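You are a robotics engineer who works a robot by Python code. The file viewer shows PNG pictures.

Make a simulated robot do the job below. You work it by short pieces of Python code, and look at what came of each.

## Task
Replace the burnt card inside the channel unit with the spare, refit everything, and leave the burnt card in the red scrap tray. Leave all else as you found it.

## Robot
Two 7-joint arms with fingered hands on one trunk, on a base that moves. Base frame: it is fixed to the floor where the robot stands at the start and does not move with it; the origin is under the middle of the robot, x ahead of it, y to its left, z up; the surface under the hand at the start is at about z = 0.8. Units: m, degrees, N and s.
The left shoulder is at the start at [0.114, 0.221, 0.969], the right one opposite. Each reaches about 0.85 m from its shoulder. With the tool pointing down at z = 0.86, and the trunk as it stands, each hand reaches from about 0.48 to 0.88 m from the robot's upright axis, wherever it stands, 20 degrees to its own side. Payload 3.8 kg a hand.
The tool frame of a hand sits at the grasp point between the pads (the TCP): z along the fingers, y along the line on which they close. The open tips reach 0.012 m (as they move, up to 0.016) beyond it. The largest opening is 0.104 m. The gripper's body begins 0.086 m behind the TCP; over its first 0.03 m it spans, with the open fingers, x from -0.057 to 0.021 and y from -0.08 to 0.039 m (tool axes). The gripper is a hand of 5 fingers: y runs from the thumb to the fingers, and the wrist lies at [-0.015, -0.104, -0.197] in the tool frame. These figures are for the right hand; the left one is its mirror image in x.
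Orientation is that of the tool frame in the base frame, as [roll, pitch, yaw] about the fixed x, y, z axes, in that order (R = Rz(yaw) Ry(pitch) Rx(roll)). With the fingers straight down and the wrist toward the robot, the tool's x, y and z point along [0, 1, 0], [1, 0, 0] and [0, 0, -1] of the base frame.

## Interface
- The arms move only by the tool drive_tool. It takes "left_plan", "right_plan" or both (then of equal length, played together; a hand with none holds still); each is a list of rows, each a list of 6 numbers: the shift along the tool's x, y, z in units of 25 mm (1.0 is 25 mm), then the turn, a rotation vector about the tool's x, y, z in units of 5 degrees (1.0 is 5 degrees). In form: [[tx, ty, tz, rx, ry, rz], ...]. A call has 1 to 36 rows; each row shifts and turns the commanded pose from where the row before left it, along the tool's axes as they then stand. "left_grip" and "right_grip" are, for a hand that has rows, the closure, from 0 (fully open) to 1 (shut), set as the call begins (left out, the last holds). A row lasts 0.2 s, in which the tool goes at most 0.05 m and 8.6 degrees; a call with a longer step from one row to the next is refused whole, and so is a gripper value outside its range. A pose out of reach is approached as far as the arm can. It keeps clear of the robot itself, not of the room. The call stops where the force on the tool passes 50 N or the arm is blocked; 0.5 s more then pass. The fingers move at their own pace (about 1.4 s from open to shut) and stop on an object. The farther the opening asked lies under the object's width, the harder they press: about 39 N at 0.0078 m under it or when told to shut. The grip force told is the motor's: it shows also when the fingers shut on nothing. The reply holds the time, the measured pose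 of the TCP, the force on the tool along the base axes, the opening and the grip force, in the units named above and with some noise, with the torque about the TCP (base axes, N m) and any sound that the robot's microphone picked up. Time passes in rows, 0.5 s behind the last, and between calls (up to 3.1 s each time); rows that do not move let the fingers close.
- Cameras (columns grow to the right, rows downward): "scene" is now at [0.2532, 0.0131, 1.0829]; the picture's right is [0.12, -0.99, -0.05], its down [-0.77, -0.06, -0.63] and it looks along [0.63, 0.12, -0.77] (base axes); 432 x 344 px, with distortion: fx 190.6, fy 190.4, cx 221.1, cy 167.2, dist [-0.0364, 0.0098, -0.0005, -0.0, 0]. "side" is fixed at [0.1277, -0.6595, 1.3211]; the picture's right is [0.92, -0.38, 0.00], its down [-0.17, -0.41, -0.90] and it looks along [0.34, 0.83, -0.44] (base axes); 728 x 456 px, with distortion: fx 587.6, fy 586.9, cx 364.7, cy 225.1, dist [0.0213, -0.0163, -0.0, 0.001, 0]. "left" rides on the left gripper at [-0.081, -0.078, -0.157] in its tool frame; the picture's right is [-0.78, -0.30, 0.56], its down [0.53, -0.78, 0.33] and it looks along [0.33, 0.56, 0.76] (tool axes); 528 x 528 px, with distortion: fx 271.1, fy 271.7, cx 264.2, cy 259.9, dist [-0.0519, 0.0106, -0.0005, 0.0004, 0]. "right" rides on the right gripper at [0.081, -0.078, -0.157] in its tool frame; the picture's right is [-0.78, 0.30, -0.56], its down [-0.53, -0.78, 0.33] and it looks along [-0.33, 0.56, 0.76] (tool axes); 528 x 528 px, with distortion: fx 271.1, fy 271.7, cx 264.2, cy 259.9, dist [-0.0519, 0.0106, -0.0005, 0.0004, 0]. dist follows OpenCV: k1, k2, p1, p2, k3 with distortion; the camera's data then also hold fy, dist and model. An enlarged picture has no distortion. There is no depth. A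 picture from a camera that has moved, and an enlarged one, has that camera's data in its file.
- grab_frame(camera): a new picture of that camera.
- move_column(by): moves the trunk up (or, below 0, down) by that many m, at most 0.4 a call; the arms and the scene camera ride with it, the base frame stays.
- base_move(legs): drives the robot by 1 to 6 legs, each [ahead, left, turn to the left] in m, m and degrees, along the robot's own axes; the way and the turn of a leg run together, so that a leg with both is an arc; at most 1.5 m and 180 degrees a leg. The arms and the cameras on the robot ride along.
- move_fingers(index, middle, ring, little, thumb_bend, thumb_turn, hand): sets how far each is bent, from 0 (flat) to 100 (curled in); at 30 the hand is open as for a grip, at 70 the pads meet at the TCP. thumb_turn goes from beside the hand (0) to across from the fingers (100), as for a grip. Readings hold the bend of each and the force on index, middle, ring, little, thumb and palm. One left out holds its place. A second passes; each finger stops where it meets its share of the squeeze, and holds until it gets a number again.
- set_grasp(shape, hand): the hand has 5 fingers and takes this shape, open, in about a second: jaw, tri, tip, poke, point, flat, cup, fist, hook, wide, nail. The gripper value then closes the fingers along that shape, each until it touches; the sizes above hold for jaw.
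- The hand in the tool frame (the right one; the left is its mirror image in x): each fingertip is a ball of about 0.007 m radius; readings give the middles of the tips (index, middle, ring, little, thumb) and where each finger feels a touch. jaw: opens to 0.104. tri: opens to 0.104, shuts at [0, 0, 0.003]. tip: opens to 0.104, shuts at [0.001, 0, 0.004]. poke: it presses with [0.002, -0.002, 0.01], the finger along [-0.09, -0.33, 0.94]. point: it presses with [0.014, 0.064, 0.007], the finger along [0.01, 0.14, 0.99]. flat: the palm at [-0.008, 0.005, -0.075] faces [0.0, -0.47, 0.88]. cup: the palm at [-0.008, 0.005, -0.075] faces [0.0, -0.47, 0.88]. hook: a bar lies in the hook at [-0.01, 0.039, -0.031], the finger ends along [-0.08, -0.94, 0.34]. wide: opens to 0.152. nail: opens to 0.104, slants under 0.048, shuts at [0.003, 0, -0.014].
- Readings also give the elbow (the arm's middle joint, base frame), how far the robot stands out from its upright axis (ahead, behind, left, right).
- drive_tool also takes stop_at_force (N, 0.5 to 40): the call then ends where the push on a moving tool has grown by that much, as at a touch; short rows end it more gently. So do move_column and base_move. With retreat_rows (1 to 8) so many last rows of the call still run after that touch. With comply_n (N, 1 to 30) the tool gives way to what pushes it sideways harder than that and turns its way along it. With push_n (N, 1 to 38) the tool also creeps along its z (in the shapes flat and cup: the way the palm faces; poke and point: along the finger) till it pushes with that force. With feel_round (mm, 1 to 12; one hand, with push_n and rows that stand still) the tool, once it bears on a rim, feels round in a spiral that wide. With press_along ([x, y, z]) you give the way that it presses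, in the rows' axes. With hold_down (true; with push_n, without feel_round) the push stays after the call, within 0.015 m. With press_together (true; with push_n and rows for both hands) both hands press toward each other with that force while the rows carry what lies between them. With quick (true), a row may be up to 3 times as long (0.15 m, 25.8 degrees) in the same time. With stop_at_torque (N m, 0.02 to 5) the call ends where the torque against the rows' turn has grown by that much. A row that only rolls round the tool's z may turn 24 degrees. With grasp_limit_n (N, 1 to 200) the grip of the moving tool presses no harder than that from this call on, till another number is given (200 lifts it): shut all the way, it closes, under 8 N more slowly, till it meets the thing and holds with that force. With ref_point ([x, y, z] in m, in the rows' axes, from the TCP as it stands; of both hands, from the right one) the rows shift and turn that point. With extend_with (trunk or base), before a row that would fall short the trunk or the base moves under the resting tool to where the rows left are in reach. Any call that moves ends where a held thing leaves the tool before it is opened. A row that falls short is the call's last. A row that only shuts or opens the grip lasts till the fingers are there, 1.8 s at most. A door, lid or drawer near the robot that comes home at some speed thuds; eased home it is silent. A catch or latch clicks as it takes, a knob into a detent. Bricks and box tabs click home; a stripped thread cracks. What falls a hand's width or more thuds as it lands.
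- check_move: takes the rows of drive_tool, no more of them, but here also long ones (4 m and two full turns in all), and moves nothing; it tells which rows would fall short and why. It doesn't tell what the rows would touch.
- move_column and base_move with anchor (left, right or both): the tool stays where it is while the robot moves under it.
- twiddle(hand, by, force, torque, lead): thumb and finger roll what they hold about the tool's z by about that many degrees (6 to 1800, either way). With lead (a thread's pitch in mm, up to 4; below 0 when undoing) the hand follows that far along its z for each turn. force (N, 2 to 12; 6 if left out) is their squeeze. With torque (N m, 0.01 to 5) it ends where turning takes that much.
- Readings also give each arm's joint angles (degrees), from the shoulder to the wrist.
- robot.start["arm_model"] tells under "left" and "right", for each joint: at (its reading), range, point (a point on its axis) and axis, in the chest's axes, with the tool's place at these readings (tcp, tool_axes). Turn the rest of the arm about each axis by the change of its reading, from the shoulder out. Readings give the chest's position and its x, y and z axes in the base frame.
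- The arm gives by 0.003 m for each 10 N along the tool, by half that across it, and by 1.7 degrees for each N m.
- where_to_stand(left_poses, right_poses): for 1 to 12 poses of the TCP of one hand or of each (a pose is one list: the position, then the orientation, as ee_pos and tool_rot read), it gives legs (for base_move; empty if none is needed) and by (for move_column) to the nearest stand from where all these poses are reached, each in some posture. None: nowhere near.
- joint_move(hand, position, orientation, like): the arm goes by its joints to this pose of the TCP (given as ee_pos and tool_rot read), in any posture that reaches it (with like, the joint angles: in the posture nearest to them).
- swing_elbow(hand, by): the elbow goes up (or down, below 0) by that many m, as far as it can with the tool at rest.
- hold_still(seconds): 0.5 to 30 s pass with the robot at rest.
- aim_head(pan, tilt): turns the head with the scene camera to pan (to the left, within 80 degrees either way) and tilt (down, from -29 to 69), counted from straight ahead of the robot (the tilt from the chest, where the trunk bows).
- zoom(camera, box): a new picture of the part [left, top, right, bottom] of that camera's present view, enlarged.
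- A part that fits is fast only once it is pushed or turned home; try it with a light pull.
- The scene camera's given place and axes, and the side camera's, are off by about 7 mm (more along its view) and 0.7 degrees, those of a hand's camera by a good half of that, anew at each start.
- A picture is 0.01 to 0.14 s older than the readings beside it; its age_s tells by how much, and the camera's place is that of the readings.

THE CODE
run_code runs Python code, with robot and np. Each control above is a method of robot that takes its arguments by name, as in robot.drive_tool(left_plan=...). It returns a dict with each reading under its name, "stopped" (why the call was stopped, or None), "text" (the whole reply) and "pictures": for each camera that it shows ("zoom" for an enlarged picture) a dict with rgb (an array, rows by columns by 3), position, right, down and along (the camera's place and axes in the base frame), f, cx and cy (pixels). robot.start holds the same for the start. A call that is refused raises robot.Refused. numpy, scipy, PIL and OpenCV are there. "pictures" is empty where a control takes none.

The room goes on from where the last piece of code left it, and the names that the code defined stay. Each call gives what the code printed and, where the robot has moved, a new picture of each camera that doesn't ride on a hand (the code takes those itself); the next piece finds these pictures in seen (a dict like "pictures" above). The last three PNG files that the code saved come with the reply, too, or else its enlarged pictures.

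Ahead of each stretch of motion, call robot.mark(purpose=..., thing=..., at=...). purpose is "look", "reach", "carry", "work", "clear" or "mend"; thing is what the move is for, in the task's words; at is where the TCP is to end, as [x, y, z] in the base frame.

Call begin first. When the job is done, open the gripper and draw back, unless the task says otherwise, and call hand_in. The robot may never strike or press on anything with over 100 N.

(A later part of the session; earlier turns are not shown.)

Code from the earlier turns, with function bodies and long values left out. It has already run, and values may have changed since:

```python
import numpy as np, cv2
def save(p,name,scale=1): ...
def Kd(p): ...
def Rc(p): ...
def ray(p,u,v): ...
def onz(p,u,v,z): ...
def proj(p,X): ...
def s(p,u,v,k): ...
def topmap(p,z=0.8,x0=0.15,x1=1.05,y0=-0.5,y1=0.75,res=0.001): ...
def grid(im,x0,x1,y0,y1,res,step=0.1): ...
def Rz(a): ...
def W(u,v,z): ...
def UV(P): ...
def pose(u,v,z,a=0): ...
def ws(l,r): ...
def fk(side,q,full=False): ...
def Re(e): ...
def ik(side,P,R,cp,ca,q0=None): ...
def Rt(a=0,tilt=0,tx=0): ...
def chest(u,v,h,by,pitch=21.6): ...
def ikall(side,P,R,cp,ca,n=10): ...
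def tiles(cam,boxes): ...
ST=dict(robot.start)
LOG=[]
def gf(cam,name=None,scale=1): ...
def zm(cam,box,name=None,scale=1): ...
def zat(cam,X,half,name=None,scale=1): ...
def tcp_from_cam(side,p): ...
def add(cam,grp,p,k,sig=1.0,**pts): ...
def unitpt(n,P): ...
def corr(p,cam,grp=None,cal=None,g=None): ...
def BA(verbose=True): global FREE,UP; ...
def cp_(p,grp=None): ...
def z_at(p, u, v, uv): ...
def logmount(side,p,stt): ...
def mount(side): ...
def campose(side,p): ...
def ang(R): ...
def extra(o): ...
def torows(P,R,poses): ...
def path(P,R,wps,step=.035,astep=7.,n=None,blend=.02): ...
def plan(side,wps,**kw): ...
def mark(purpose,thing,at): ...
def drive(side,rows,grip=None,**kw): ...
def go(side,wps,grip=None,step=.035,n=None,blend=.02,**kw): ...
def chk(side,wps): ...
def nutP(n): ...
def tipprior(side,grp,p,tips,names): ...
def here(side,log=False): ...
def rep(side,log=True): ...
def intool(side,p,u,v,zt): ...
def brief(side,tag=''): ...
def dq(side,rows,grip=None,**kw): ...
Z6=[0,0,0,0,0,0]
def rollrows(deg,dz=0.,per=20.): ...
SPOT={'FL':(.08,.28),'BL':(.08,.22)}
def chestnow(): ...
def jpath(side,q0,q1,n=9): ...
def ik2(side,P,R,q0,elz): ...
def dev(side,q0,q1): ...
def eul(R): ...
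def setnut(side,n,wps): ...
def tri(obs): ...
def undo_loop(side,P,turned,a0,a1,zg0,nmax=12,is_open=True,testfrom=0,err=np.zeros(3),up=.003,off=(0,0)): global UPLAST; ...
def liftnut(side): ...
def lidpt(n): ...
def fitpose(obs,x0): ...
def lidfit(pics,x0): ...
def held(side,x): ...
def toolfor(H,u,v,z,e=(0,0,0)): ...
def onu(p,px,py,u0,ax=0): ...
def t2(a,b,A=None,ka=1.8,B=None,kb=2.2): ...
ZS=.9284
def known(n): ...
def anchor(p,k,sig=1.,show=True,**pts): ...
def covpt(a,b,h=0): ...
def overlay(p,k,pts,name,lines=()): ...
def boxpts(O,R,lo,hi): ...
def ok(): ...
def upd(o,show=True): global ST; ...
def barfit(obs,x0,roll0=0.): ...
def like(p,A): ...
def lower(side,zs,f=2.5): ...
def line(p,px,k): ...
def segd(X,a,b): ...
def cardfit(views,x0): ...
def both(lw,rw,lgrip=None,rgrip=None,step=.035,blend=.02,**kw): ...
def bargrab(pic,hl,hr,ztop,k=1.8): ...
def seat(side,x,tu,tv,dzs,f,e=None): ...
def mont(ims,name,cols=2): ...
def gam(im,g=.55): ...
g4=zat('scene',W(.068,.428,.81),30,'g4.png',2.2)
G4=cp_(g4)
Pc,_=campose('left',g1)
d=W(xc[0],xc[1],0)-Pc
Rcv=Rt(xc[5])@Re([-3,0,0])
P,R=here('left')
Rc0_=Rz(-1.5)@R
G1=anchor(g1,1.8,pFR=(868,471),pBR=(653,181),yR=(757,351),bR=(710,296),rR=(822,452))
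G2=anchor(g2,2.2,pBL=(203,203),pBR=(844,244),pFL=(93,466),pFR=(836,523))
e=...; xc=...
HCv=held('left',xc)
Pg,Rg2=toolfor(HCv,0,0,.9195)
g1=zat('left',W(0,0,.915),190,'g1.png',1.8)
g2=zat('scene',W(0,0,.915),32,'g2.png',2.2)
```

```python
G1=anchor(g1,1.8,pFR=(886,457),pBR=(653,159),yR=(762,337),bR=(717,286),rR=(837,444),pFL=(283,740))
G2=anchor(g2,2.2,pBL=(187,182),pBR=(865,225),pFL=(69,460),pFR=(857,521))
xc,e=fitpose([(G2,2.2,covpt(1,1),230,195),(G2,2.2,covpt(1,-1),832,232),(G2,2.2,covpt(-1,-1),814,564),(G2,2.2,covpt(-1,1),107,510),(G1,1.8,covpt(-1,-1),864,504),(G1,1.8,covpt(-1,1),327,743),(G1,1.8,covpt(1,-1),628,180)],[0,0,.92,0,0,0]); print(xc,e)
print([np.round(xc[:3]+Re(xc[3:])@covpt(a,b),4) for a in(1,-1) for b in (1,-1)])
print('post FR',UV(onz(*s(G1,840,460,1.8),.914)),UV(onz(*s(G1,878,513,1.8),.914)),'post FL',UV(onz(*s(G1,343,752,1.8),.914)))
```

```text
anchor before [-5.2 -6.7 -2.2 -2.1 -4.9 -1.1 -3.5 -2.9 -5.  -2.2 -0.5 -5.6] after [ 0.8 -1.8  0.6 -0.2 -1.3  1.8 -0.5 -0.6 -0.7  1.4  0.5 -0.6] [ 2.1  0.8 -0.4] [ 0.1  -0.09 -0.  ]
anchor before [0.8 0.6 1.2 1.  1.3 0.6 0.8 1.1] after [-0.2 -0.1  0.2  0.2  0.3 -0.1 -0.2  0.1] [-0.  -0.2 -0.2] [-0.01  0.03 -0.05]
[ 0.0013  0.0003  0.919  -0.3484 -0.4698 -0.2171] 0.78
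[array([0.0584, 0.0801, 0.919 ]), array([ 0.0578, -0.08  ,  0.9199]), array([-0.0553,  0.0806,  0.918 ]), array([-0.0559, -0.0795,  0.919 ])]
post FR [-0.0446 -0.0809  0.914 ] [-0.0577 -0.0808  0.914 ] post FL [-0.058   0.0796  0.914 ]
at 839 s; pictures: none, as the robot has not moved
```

```python
mark('work','inner cover',W(0,0,.9105))
P,R,F,T=seat('left',xc,0,0,[.0005,.0012,.0025,.004,.006,.009,.013,.017,.0195,.021,.0225,.024],3.5)
g1=zat('left',W(0,0,.905),190,'g1.png',1.8)
g2=zat('scene',W(0,0,.905),32,'g2.png',2.2)
```

```text
>> stopped in row 12 (left hand): the force on the tool changed by as much as was asked; the commanded pose now lies on the row's line, as far along as the tool got
 t=842.8 [ 0.0008 -0.0013  0.9095] [-0.4  -3.8  -0.36] F [ 0.4 -0.7  0. ] Tz 0.03 gap 0.0102 6.8 14.5 [ 72  40 -68 108  37 -80  62] stopped in row 12 (left hand): the force on the tool changed by as much as was asked; the commanded pose now lies on the row's line, as far along as the tool got
{'left_touch': [[-0.0096, 0.0043, 0.0033], [0.0092, 0.0052, 0.0024], None, None, [0.0007, -0.009, 0.0026]]}
at 843 s; pictures: scene, side, g1.png, g2.png
```

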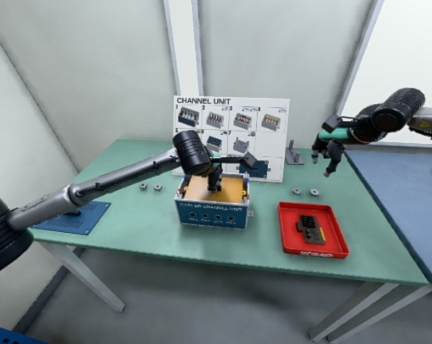

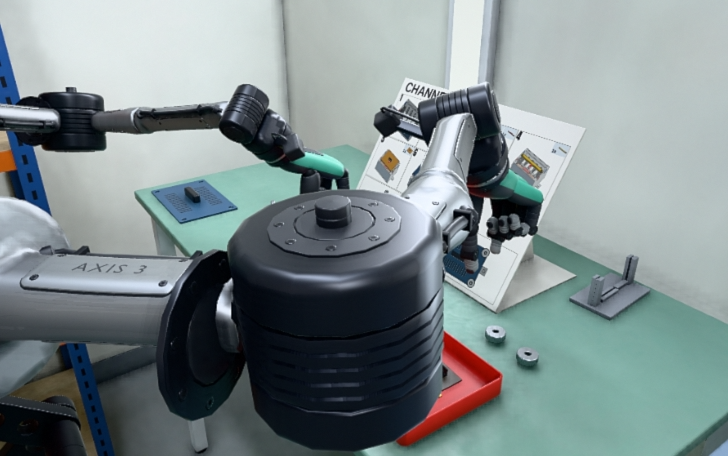

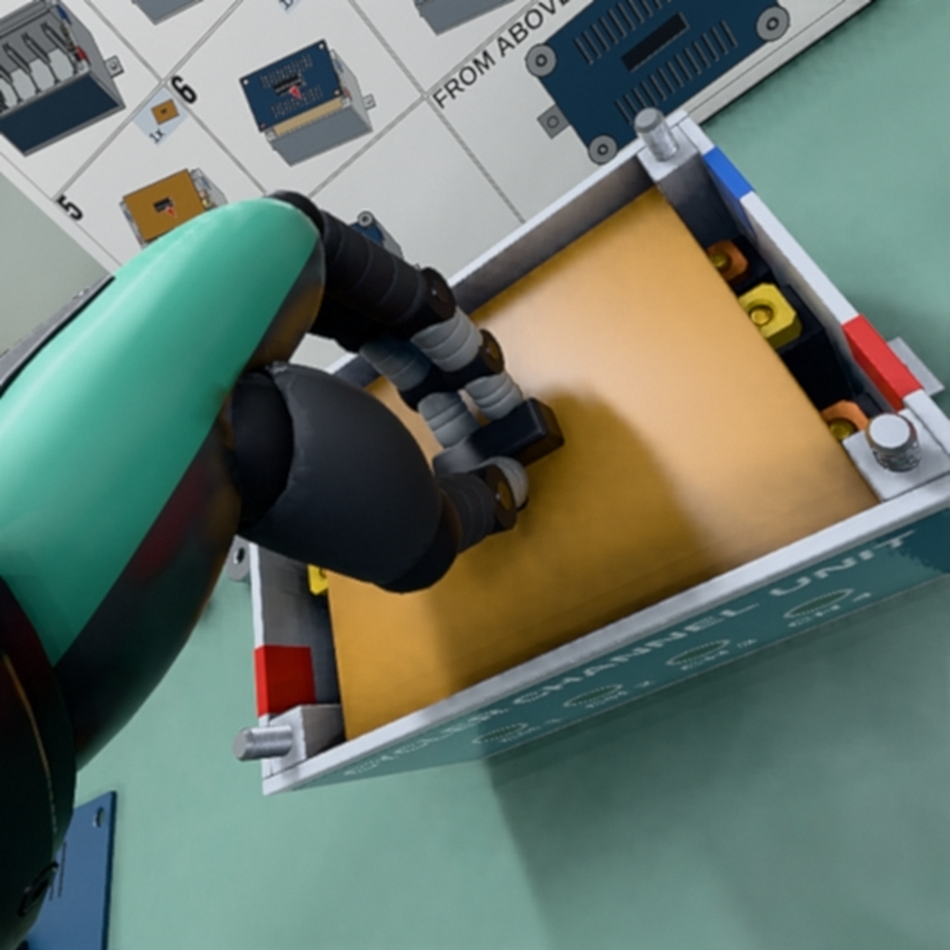

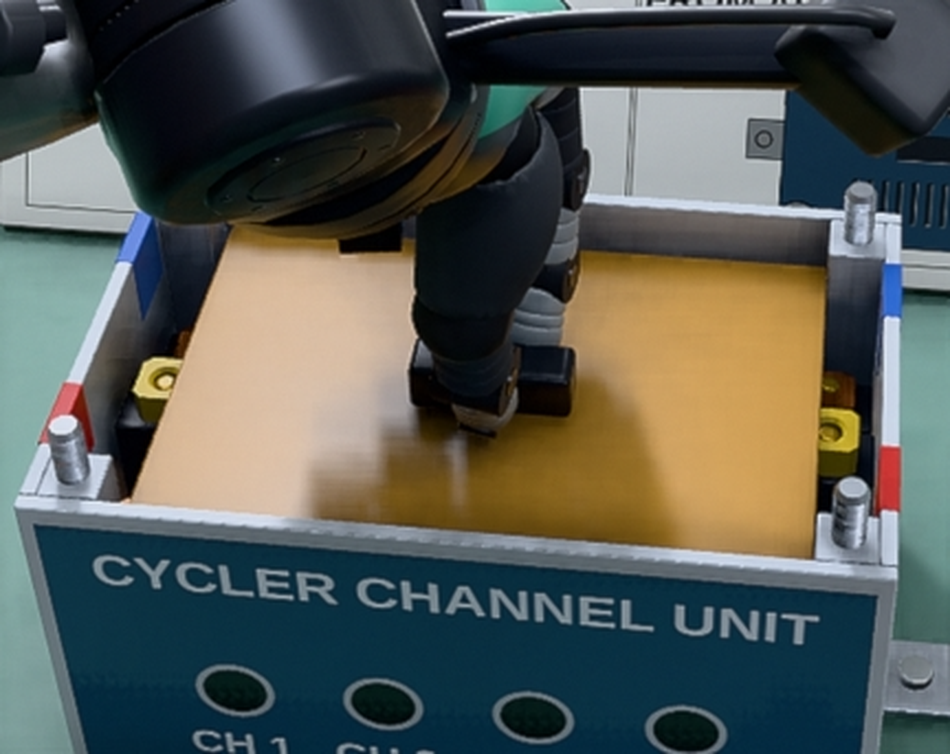

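```python
mark('clear','inner cover',W(0,0,.96))
dq('left',[Z6],grip=.73)
P,R=here('left')
for i in range(145,160):
    l=LOG[i]; print(i,l['clock'],UV(np.array(l['left_ee_pos'])),l['left_tool_rot'],l['left_contact_force'],l['left_finger_gap'],l['left_finger_force'],l['left_finger forces'],l['left_shape'],l.get('left_touch'))
mark('reach','lid',W(-.0683,.4588,.815))
RL=Rt(0)@Re([-3,0,0])
wps=[(P+[0,0,.055],R),(W(-.03,.2,.965),RL),(W(-.0683,.4588,.89),RL),(W(-.0683,.4588,.842),RL)]
chk('left',wps)
go('left',wps,grip=.68,blend=.025); ok()
g1=zat('left',W(-.0683,.4588,.81),190,'g1.png',1.8)
g4=zat('scene',W(-.0683,.4588,.81),38,'g4.png',2.2)
g2=zat('scene',W(0,0,.905),32,'g2.png',2.2)
```

```text
145 562.2 [0.0287 0.2398 0.9888] [179.9, 0.5, 101.7] [-0.2, 0.4, 0.1] 0.0448 0.2 [0.0, 0.0, 0.1, 0.0, 0.0, 0.0] tip None
146 565.1 [0.0291 0.24   0.9885] [179.9, 0.5, 101.7] [-0.1, 0.1, -0.8] 0.0448 0.0 [0.0, 0.0, 0.0, 0.0, 0.1, 0.1] tip None
147 568.1 [0.0287 0.2395 0.989 ] [179.9, 0.5, 101.7] [0.3, 0.1, -0.9] 0.0448 0.0 [0.0, 0.0, 0.0, 0.0, 0.0, 0.1] tip None
148 571.2 [0.0287 0.2397 0.9888] [179.9, 0.5, 101.7] [0.2, -0.5, -0.7] 0.0448 0.0 [0.1, 0.0, 0.0, 0.0, 0.1, 0.1] tip None
149 572.6 [0.0286 0.2397 0.9889] [179.9, 0.5, 101.7] [-0.8, -0.2, 0.4] 0.0448 0.1 [0.0, 0.1, 0.0, 0.0, 0.1, 0.1] tip None
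150 575.7 [0.0287 0.2396 0.9888] [179.9, 0.5, 101.7] [-0.9, -0.2, 0.4] 0.0448 0.0 [0.0, 0.0, 0.1, 0.0, 0.1, 0.1] tip None
151 577.7 [0.0285 0.2396 0.9888] [179.9, 0.5, 101.7] [1.1, 0.2, -0.9] 0.0448 0.0 [0.1, 0.1, 0.0, 0.0, 0.0, 0.0] tip None
152 581.0 [0.0286 0.2397 0.9888] [179.9, 0.5, 101.7] [-0.4, 0.3, -0.1] 0.0448 0.0 [0.0, 0.0, 0.0, 0.0, 0.1, 0.0] tip None
153 581.9 [0.0286 0.2396 0.9889] [179.9, 0.5, 101.7] [0.2, 0.0, 0.0] 0.096 0.0 [0.0, 0.1, 0.0, 0.0, 0.0, 0.0] tri None
154 584.2 [0.0007 0.0009 0.9627] [-180.0, -0.1, 101.8] [-1.0, -1.0, 0.3] 0.0368 0.1 [0.1, 0.0, 0.0, 0.1, 0.0, 0.0] tri None
155 585.9 [ 0.0016 -0.0015  0.931 ] [-179.9, -0.3, 102.4] [-0.3, -0.2, -0.2] 0.0368 0.1 [0.1, 0.0, 0.0, 0.0, 0.1, 0.0] tri None
156 587.9 [ 0.0016 -0.0018  0.9313] [179.8, -0.1, 102.3] [-0.3, -0.1, 0.3] 0.0097 24.6 [9.2, 10.0, 0.0, 0.1, 19.2, 0.1] tri [[-0.008, 0.0085, 0.0032], [0.0083, 0.0081, 0.0087], None, None, [-0.0005, -0.0075, 0.0016]]
157 590.0 [ 0.0006 -0.0005  0.9522] [-180.0, -0.1, 102.3] [0.4, 1.2, -3.9] 0.0076 24.5 [10.1, 11.8, 0.1, 0.0, 20.9, 0.0] tri [[-0.0098, 0.0084, 0.0031], [0.0128, 0.0078, 0.0072], None, None, [0.0005, -0.0079, 0.002]]
158 594.8 [-0.0713  0.4549  0.83  ] [174.9, -2.0, 103.2] [0.0, 0.5, -2.8] 0.0066 24.7 [8.7, 13.5, 0.0, 0.0, 22.2, 0.1] tri [[-0.0085, 0.0071, 0.0034], [0.0077, 0.0075, 0.0061], None, None, [0.0012, -0.008, 0.003]]
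159 597.0 [-0.0698  0.4528  0.8194] [174.7, -2.0, 103.1] [-0.2, 0.9, -1.4] 0.0073 24.8 [8.6, 14.2, 0.0, 0.0, 22.5, 0.0] tri [[-0.0091, 0.0069, 0.0033], [0.0063, 0.0077, 0.0077], None, None, [-0.0005, -0.0089, 0.0019]]
every row is in reach
left fingertips at the last pose, as now bent (base frame): [[0.253, 0.574, 0.839], [0.25, 0.592, 0.839], [0.216, 0.601, 0.9], [0.213, 0.611, 0.905], [0.206, 0.573, 0.838]]
  >> left joints allow a turn about the tool's z of: [70.0, 0.0]
left t=848.4 at [-0.0685  0.4589  0.8417] read- [-0.1 -0.3 -0.5] fk- [ 1.1 -1.   0.8] att [ 0.12 -2.89 -0.09] F [0.3 0.5 0.7] T [ 0.02 -0.02  0.01] gap 0.0332 0.1 [0.0, 0.1, 0.0, 0.1, 0.1, 0.0] q [ 52  91 -63  86  99 -31 -10] stop None
at 848 s; pictures: scene, side, g1.png, g4.png, g2.png
```

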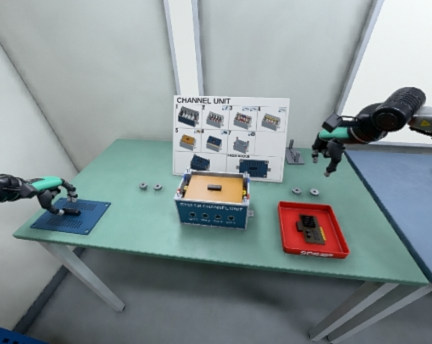

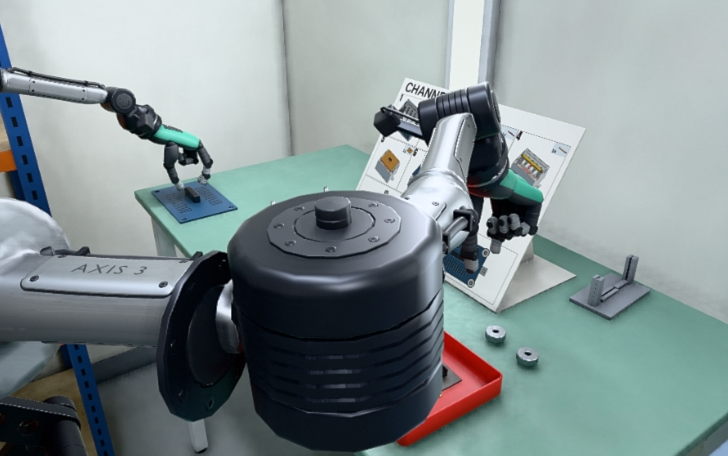

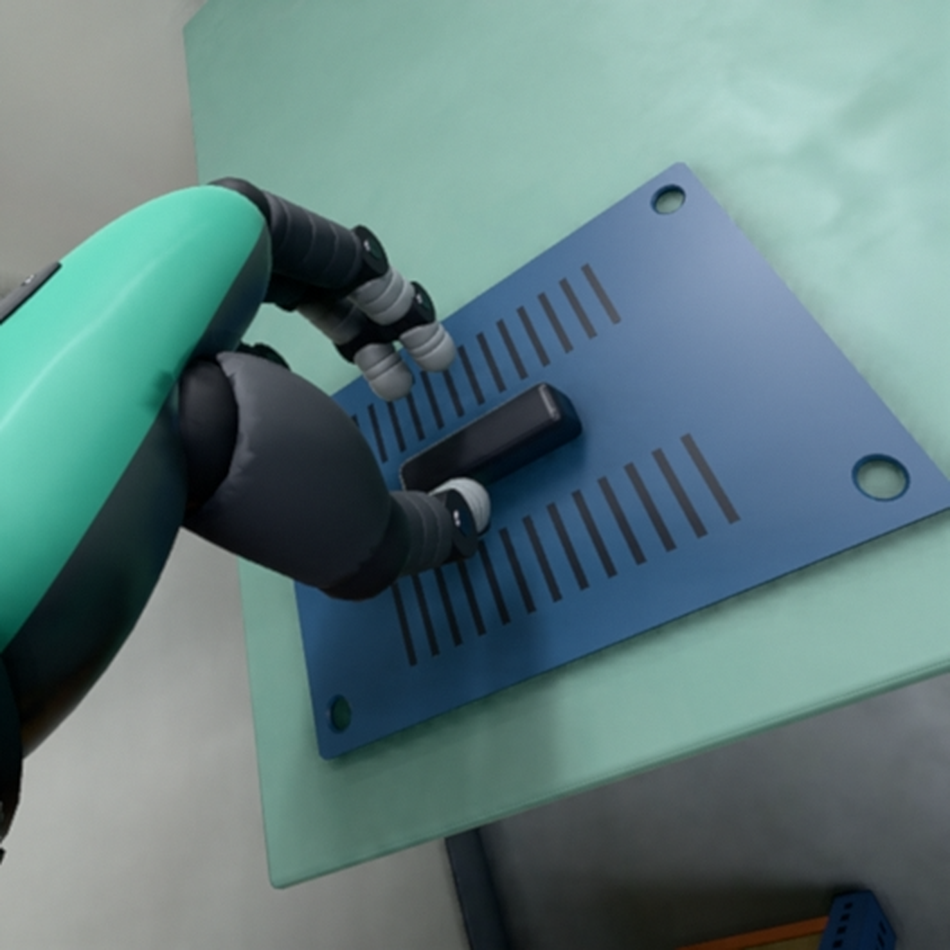

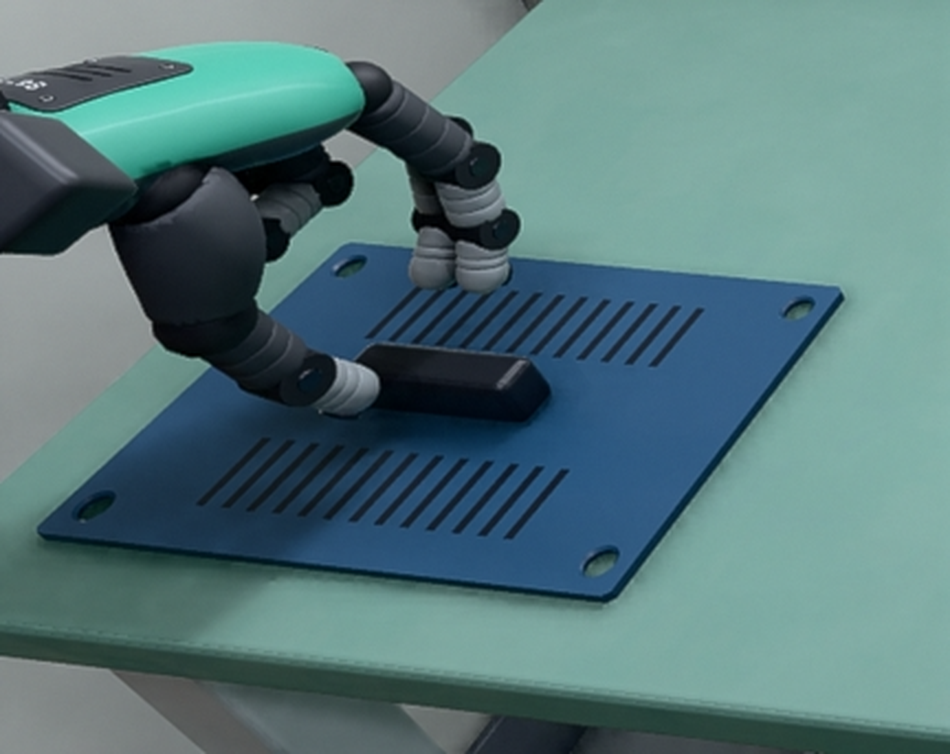

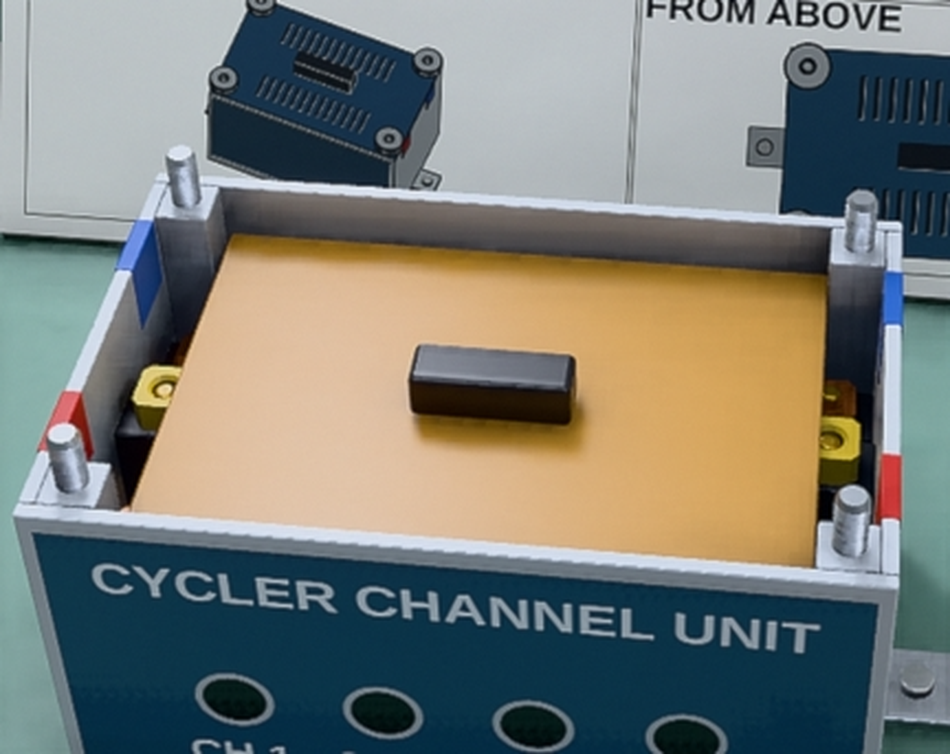

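```python
xl,e=lidfit([(g1,1.8,dict(hBR=(668,199),hFR=(880,477),hFL=(339,713))),(g4,2.2,dict(hBL=(349,266),hBR=(798,308),hFR=(601,560),hFL=(95,506)))],[-.068,.459,.804,0,0,0]); print(xl,e)
Pc,_=campose('left',g1); P,R=here('left'); d=W(xl[0]+.0005,xl[1],0)-Pc; d[2]=0; print(UV(Pc),d)
RLg=Rt(xl[5])@Re([-3,0,0]); h=P[2]-(xl[2]+.011)
dq('left',torows(P,R,[(P+d*min(1,(i+1)/2)-[0,0,z],RLg) for i,z in enumerate([h*.25,h*.5,h*.72,h-.004,h-.002,h-.0005,h+.001,h+.002])]),stop_at_force=3); P,R,F,T=brief('left'); print({k:v for k,v in ST.items() if 'touch' in k})
drive('left',[Z6],grip=1,grasp_limit_n=24)
g1=zat('left',W(xl[0],xl[1],.81),70,'g1.png',1.8)
```

```text
[-0.0706  0.4554  0.8061  0.0039 -0.223  -0.1794] 0.61
[-0.0684  0.4592  0.8422] [-0.0009 -0.0041  0.    ]
  >> stopped in row 8 (left hand): the force on the tool changed by as much as was asked; the commanded pose now lies on the row's line, as far along as the tool got
 t=850.8 [-0.0703  0.4552  0.8172] [ 0.2  -2.72 -0.08] F [1.1 0.3 0.3] Tz -0.01 gap 0.0335 0.0 1.1 [ 50  90 -64  85  98 -28 -10] stopped in row 8 (left hand): the force on the tool changed by as much as was asked; the commanded pose now lies on the row's line, as far along as the tool got
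{'left_touch': [None, None, None, None, [-0.0036, -0.0277, 0.012]]}
  >> left_touch: [[-0.0095, 0.0076, 0.0046], [0.0079, 0.0067, 0.003], -, -, [0.0002, -0.0095, 0.0024]] | left joints allow a turn about the tool's z of: [0.0, 0.0]
left t=852.4 at [-0.0707  0.4547  0.8172] read- [-0.5 -0.4 -0.5] fk- [ 0.7 -0.9  0.5] att [ 0.18 -2.81 -0.04] F [-0.5  0.1 -1.1] T [-0.01  0.    0.01] gap 0.0101 24.2 [8.2, 9.2, 0.0, 0.0, 16.7, 0.0] q [ 50  90 -64  85  98 -28 -10] stop None
at 852 s; pictures: scene, side, g1.png
```

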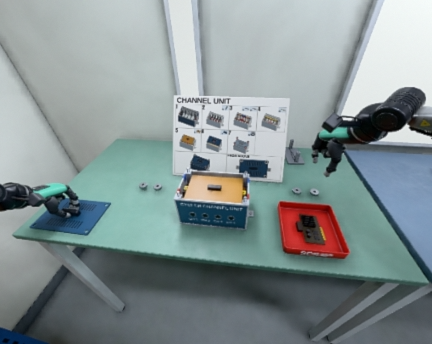

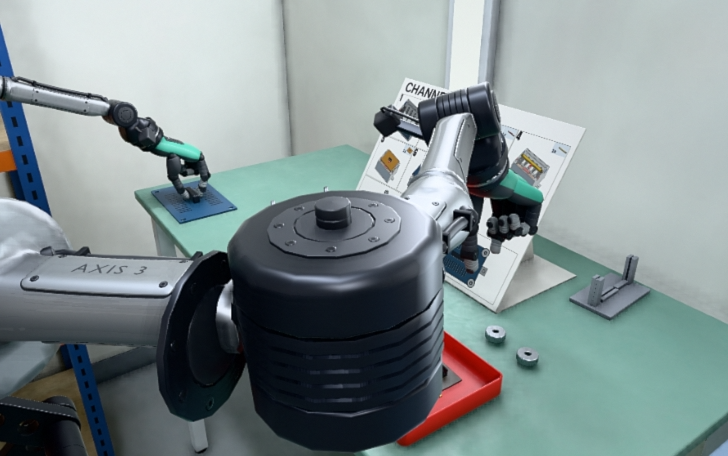

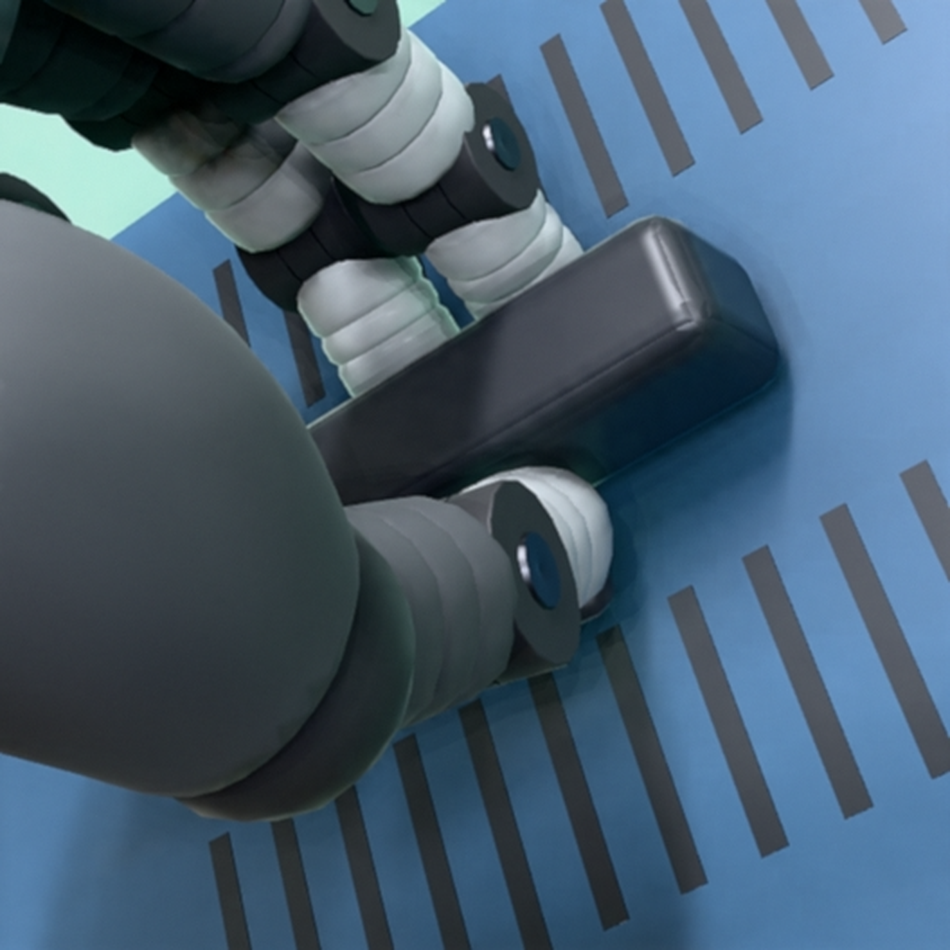

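```python
mark('carry','lid',W(0,0,.928))
P,R=here('left')
wps=[(W(-.062,.43,.90),R),(W(-.025,.24,.965),R),(W(0,0,.965),R),(W(0,0,.955),R)]
chk('left',[(P+[0,0,.02],R)]+wps)
go('left',[(P+[0,0,.02],R)],n=4); ok()
assert ST['left_finger_gap']>.006 and ST['left_finger forces'][4]>10
go('left',wps,step=.022,blend=.03); ok()
g1=zat('left',W(0,0,.93),200,'g1.png',1.8)
g2=zat('scene',W(0,0,.93),36,'g2.png',2.2)
```

```text
every row is in reach
left fingertips at the last pose, as now bent (base frame): [[0.407, 0.139, 0.953], [0.403, 0.155, 0.953], [0.378, 0.167, 1.014], [0.374, 0.179, 1.02], [0.379, 0.142, 0.953]]
  >> left_touch: [[-0.0081, 0.008, 0.0039], [0.0115, 0.0068, 0.0026], -, -, [0.0005, -0.009, 0.0026]] | left joints allow a turn about the tool's z of: [70.0, 0.0]
left t=853.7 at [-0.0714  0.4555  0.8366] read- [-0.  -0.5 -0. ] fk- [ 2.2 -0.5  1.3] att [ 0.18 -2.76 -0.08] F [ 0.3 -0.5 -2.3] T [ 0.02 -0.01  0.02] gap 0.0089 24.6 [13.1, 10.8, 0.0, 0.1, 23.9, 0.0] q [ 51  91 -63  87  98 -30  -9] stop None
  >> left_touch: [[-0.0081, 0.0069, 0.0036], [0.0085, 0.0069, 0.0039], -, -, [0.0001, -0.0086, 0.0027]] | left joints allow a turn about the tool's z of: [160.0, -140.0]
left t=859.2 at [0.0017 0.0004 0.9575] read- [ 0.3  0.4 -0.1] fk- [-0.8 -2.5  0.8] att [ 0.24 -2.77 -0.08] F [ 0.4 -0.3 -2.9] T [ 0.    0.02 -0.03] gap 0.008 24.3 [10.1, 13.1, 0.0, 0.1, 23.1, 0.0] q [ 73  38 -61 108  40 -88  58] stop None
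at 859 s; pictures: scene, side, g1.png, g2.png
```

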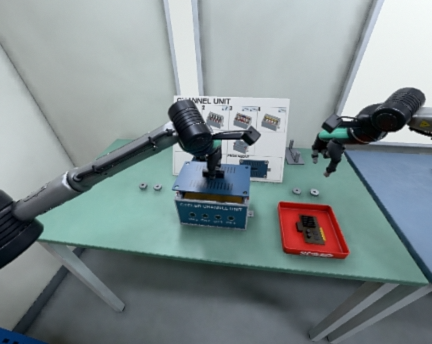

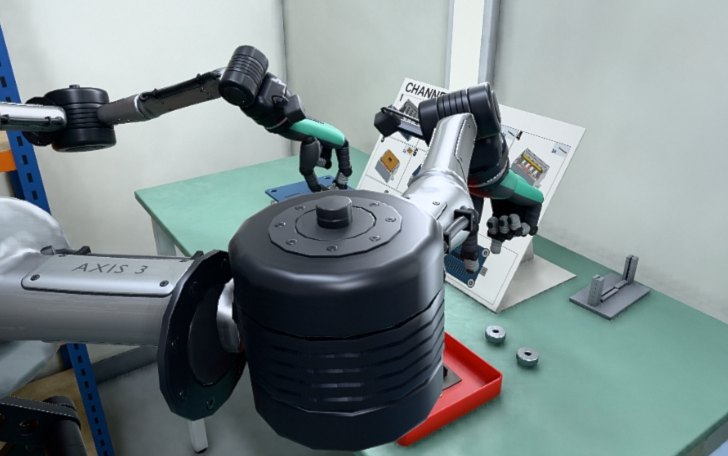

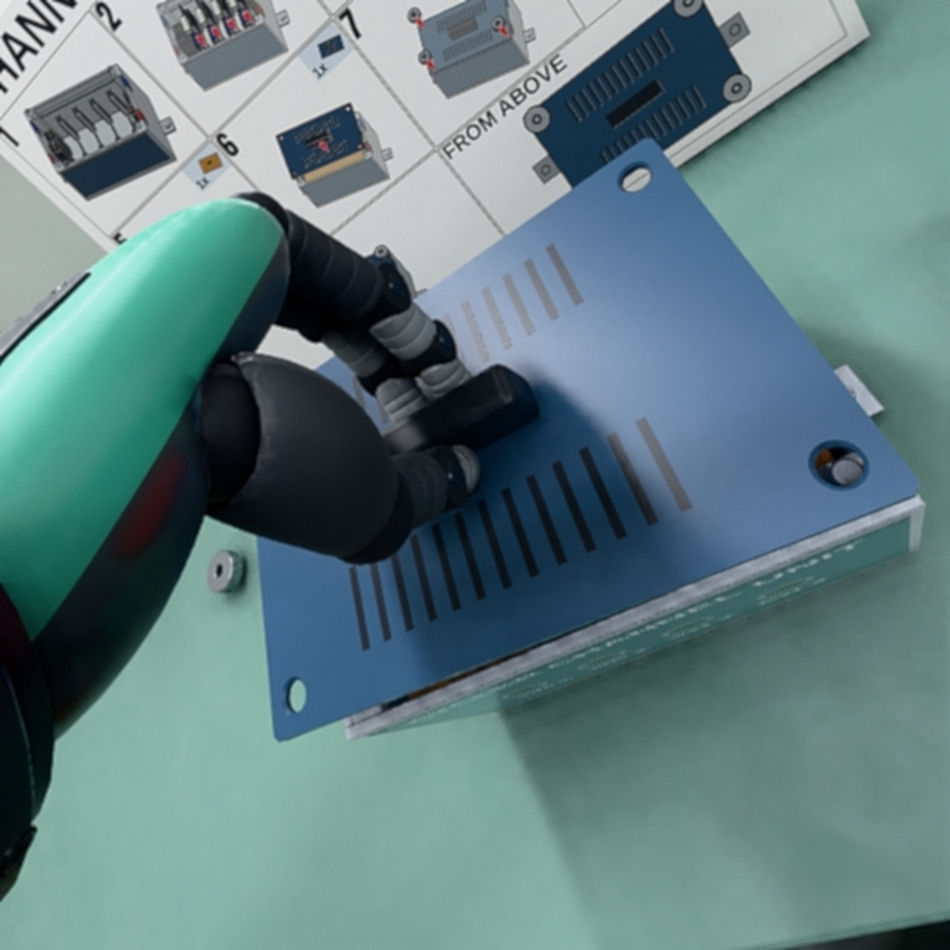

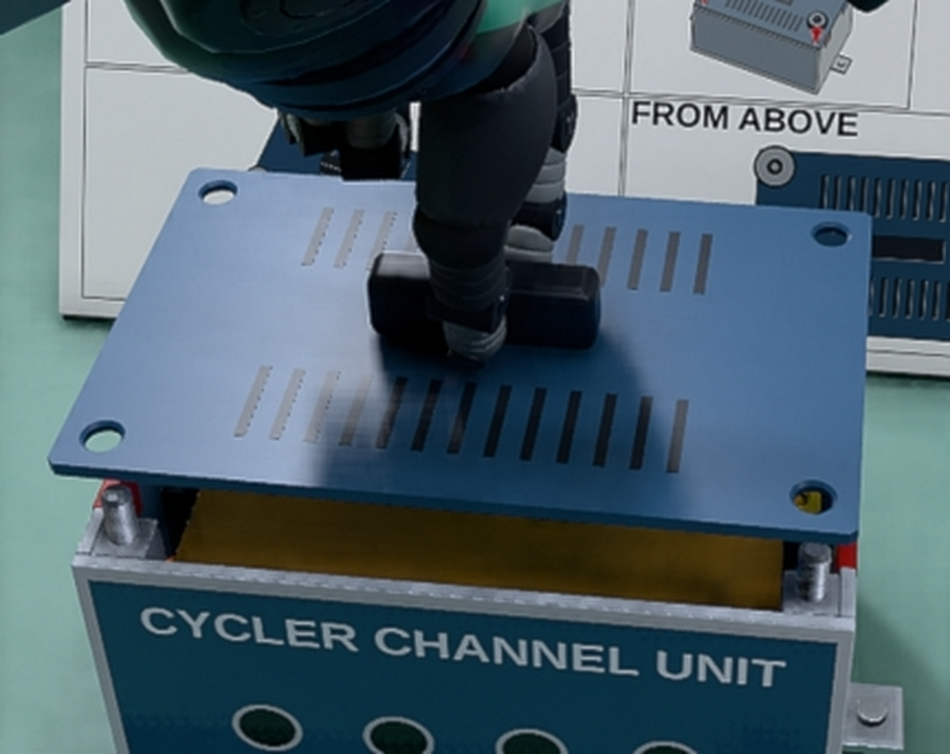

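```python
G1=anchor(g1,1.8,pFR=(847,470)); G2=anchor(g2,2.2,pFL=(115,493),pFR=(816,550))
def lf(views,x0): return fitpose([(p,k,lidpt(n),*uv) for p,k,d in views for n,uv in d.items()],x0)
v1=(G1,1.8,dict(hBR=(633,179),hFR=(839,465),hFL=(294,694))); v2=(G2,2.2,dict(hBL=(218,192),hBR=(832,234),hFR=(813,497),hFL=(102,435)))
print(lf([v2],[0,0,.945,0,0,0])); xl,e=lf([v1,v2],[0,0,.945,0,0,0]); print(xl,e)
HLd=held('left',xl); Pg,Rg2=toolfor(HLd,0,0,.9345); print(HLd[0],UV(Pg),ang(Rg2))
go('left',[(Pg,Rg2)],n=5,stop_at_force=4); ok()
g1=zat('left',W(0,0,.925),200,'g1.png',1.8)
g2=zat('scene',W(0,0,.925),35,'g2.png',2.2)
```

```text
anchor before [-0.6 -0.6] after [-0.  -0.1] [0.2 0.1 0. ] [ 0.01 -0.01  0.  ]
anchor before [ 0.4  0.1  0.2 -0.7] after [ 0.1  0.3 -0.  -0.3] [ 0.1 -0.   0. ] [-0.03 -0.02  0.02]
(array([ 0.0009,  0.0004,  0.9468, -0.7149, -0.2346, -1.5147]), 0.09)
[ 0.0005  0.0005  0.9468 -0.7278 -0.1961 -1.5761] 0.71
[-0.     -0.0017  0.0107] [ 0.0013 -0.0001  0.9452] [ 0.97 -2.59  1.46]
  >> left_touch: [[-0.008, 0.0064, 0.0039], [0.0097, 0.007, 0.0037], -, -, [0.0011, -0.009, 0.0021]] | left joints allow a turn about the tool's z of: [160.0, -140.0]
left t=860.5 at [ 0.0004 -0.0017  0.946 ] read- [ 0.3 -0.3 -0.3] fk- [ 0.3 -1.1  0.3] att [ 0.6  -2.81  1.24] F [ 0.6  0.3 -2. ] T [-0.01  0.01  0.03] gap 0.008 24.2 [10.0, 13.0, 0.0, 0.0, 23.3, 0.0] q [ 72  37 -62 108  38 -88  59] stop None
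at 861 s; pictures: scene, side, g1.png, g2.png
```

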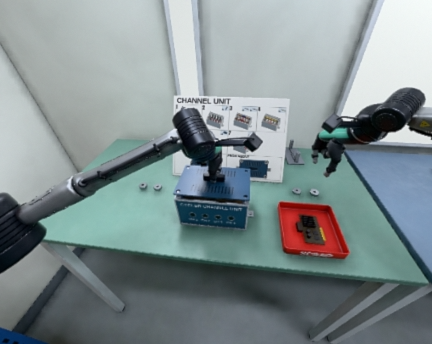

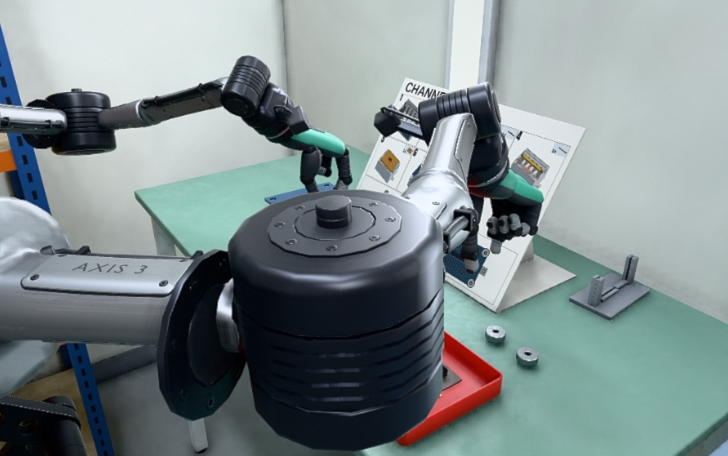

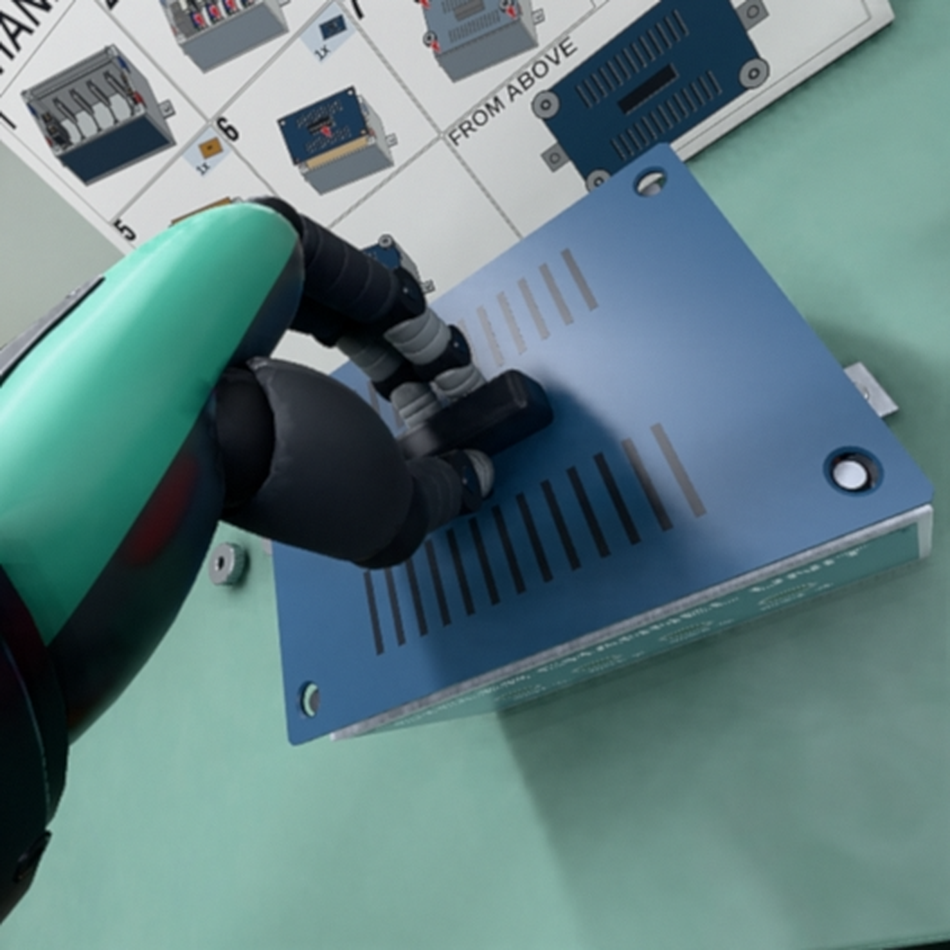

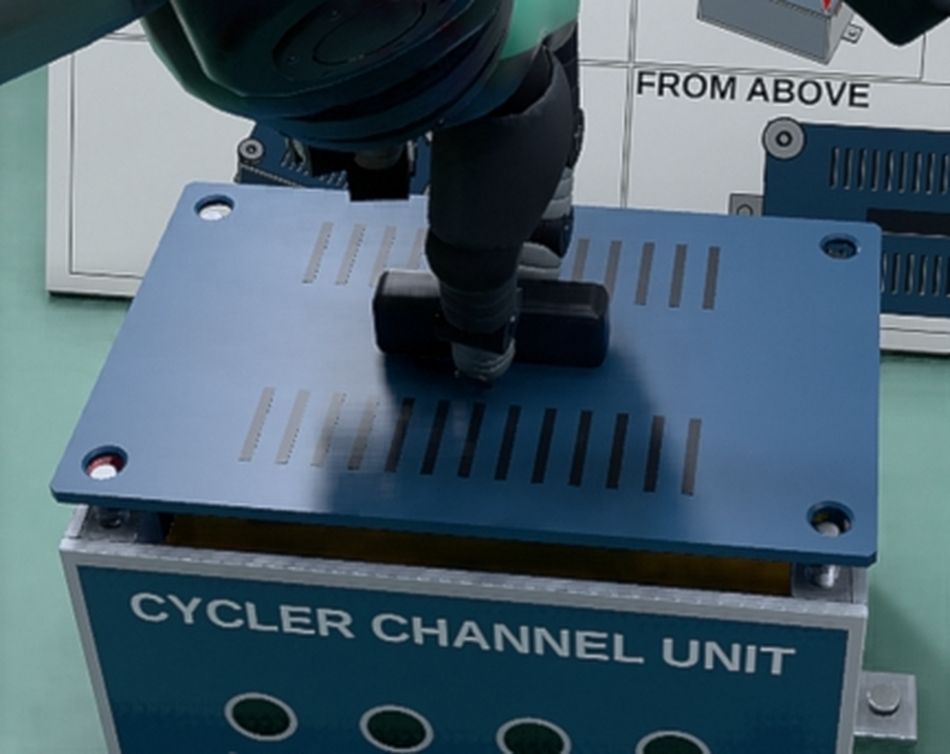

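```python
G1=anchor(g1,1.8,pFR=(850,473)); G2=cp_(g2)
v1=(G1,1.8,dict(hBR=(649,183),hFR=(854,470),hFL=(309,699))); v2=(G2,2.2,dict(hBL=(214,207),hBR=(841,247),hFR=(831,519),hFL=(105,463)))
xl,e=lf([v1,v2],[0,0,.935,0,0,0]); print(xl,e)
mark('work','lid',W(0,0,.9277))
P,R,F,T=seat('left',xl,0,0,[.0007,.002,.004,.006,.009,.012,.015,.017,.0185,.02,.0215],6)
g1=zat('left',W(0,0,.915),200,'g1.png',1.8)
g2=zat('scene',W(0,0,.915),35,'g2.png',2.2)
```

```text
anchor before [-1.3 -0.6] after [-0.1 -0.1] [0.2 0.3 0.1] [ 0.02 -0.02  0.  ]
[-0.0006 -0.001   0.9339 -0.1916 -0.1401 -0.1542] 0.57
  >> stopped in row 11 (left hand): the force on the tool changed by as much as was asked; the commanded pose now lies on the row's line, as far along as the tool got
 t=863.3 [ 0.0014 -0.0001  0.9299] [ 0.59 -2.79  1.68] F [-0.5  0.1 -1.4] Tz -0.04 gap 0.0066 10.5 21.7 [ 71  38 -63 108  37 -86  61] stopped in row 11 (left hand): the force on the tool changed by as much as was asked; the commanded pose now lies on the row's line, as far along as the tool got
{'left_touch': [[-0.0089, 0.0068, 0.003], [0.0139, 0.0073, 0.0091], None, None, [0.0021, -0.0091, 0.0021]]}
at 863 s; pictures: scene, side, g1.png, g2.png
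```

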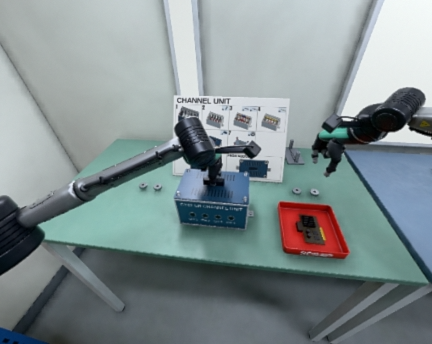

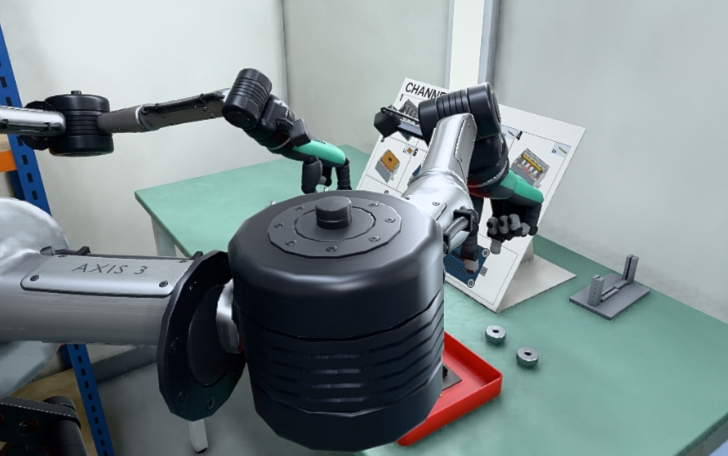

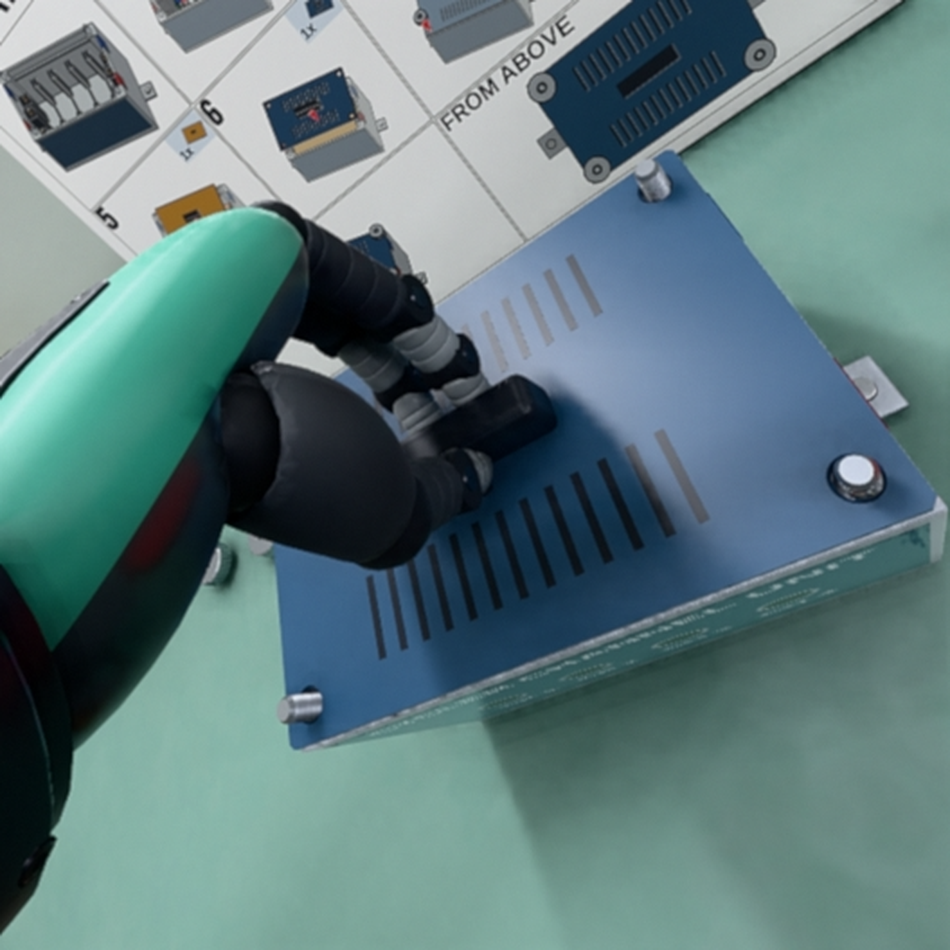

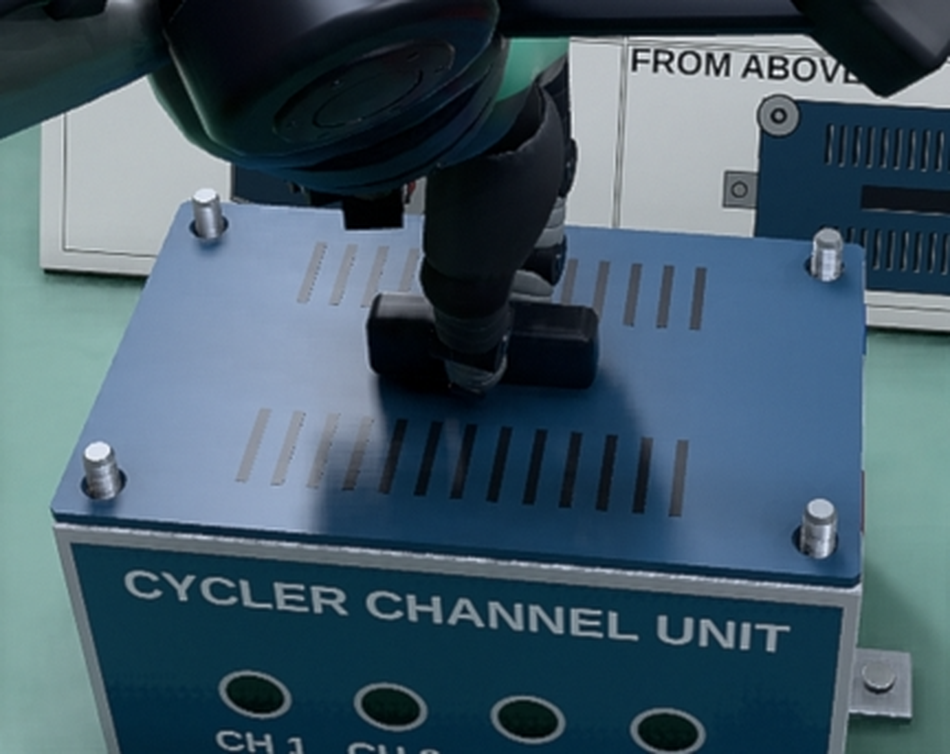

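```python
mark('clear','lid',W(0,0,.97))
P,R=here('left')
dq('left',[[0,0,.001/.025,0,0,0]],grip=.7); dq('left',[Z6]); brief('left')
print(SPOT,UP,ZS)
```

```text
t=864.8 [0.002  0.0002 0.9291] [ 0.61 -2.66  1.65] F [0.8 0.1 2.5] Tz -0.03 gap 0.0348 0.1 2.7 [ 71  38 -63 108  37 -86  60] 
{'FL': (0.08, 0.28), 'BL': (0.08, 0.22), 'FR': (0.11, -0.33), 'BR': (0.11, -0.27), 'lid': (-0.07, 0.455), 'cover': (0.066, 0.428), 'yellow': (0.0783, 0.25), 'red': (-0.1, 0.24), 'blue': (-0.035, 0.24)} {'x': np.float64(0.39326014198191744), 'y': np.float64(0.14463573631286764), 'yaw': np.float64(12.081737120112015), 'a': np.float64(0.05117179639937974), 'b': np.float64(0.08836963279897285), 'zn': np.float64(0.9319136964464398), 'zl': np.float64(0.9169759820550489), 's1': np.float64(0.021246455836566168), 's2': np.float64(0.04714505831347494), 'sv': np.float64(0.054332169831124266), 'lu': np.float64(-3.220019771406356e-05), 'lv': np.float64(3.116181977637671e-05), 'lyaw': np.float64(0.0026841214364098464), 'tv': np.float64(0.11163946040478552), 'tz': np.float64(0.8072544994028575), 'chu': np.float64(-0.06276012319827509), 'chz': np.float64(0.8545402469012866), 'chv': np.float64(0.03601687561523475)} 0.9284
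at 865 s; pictures: scene, side
```

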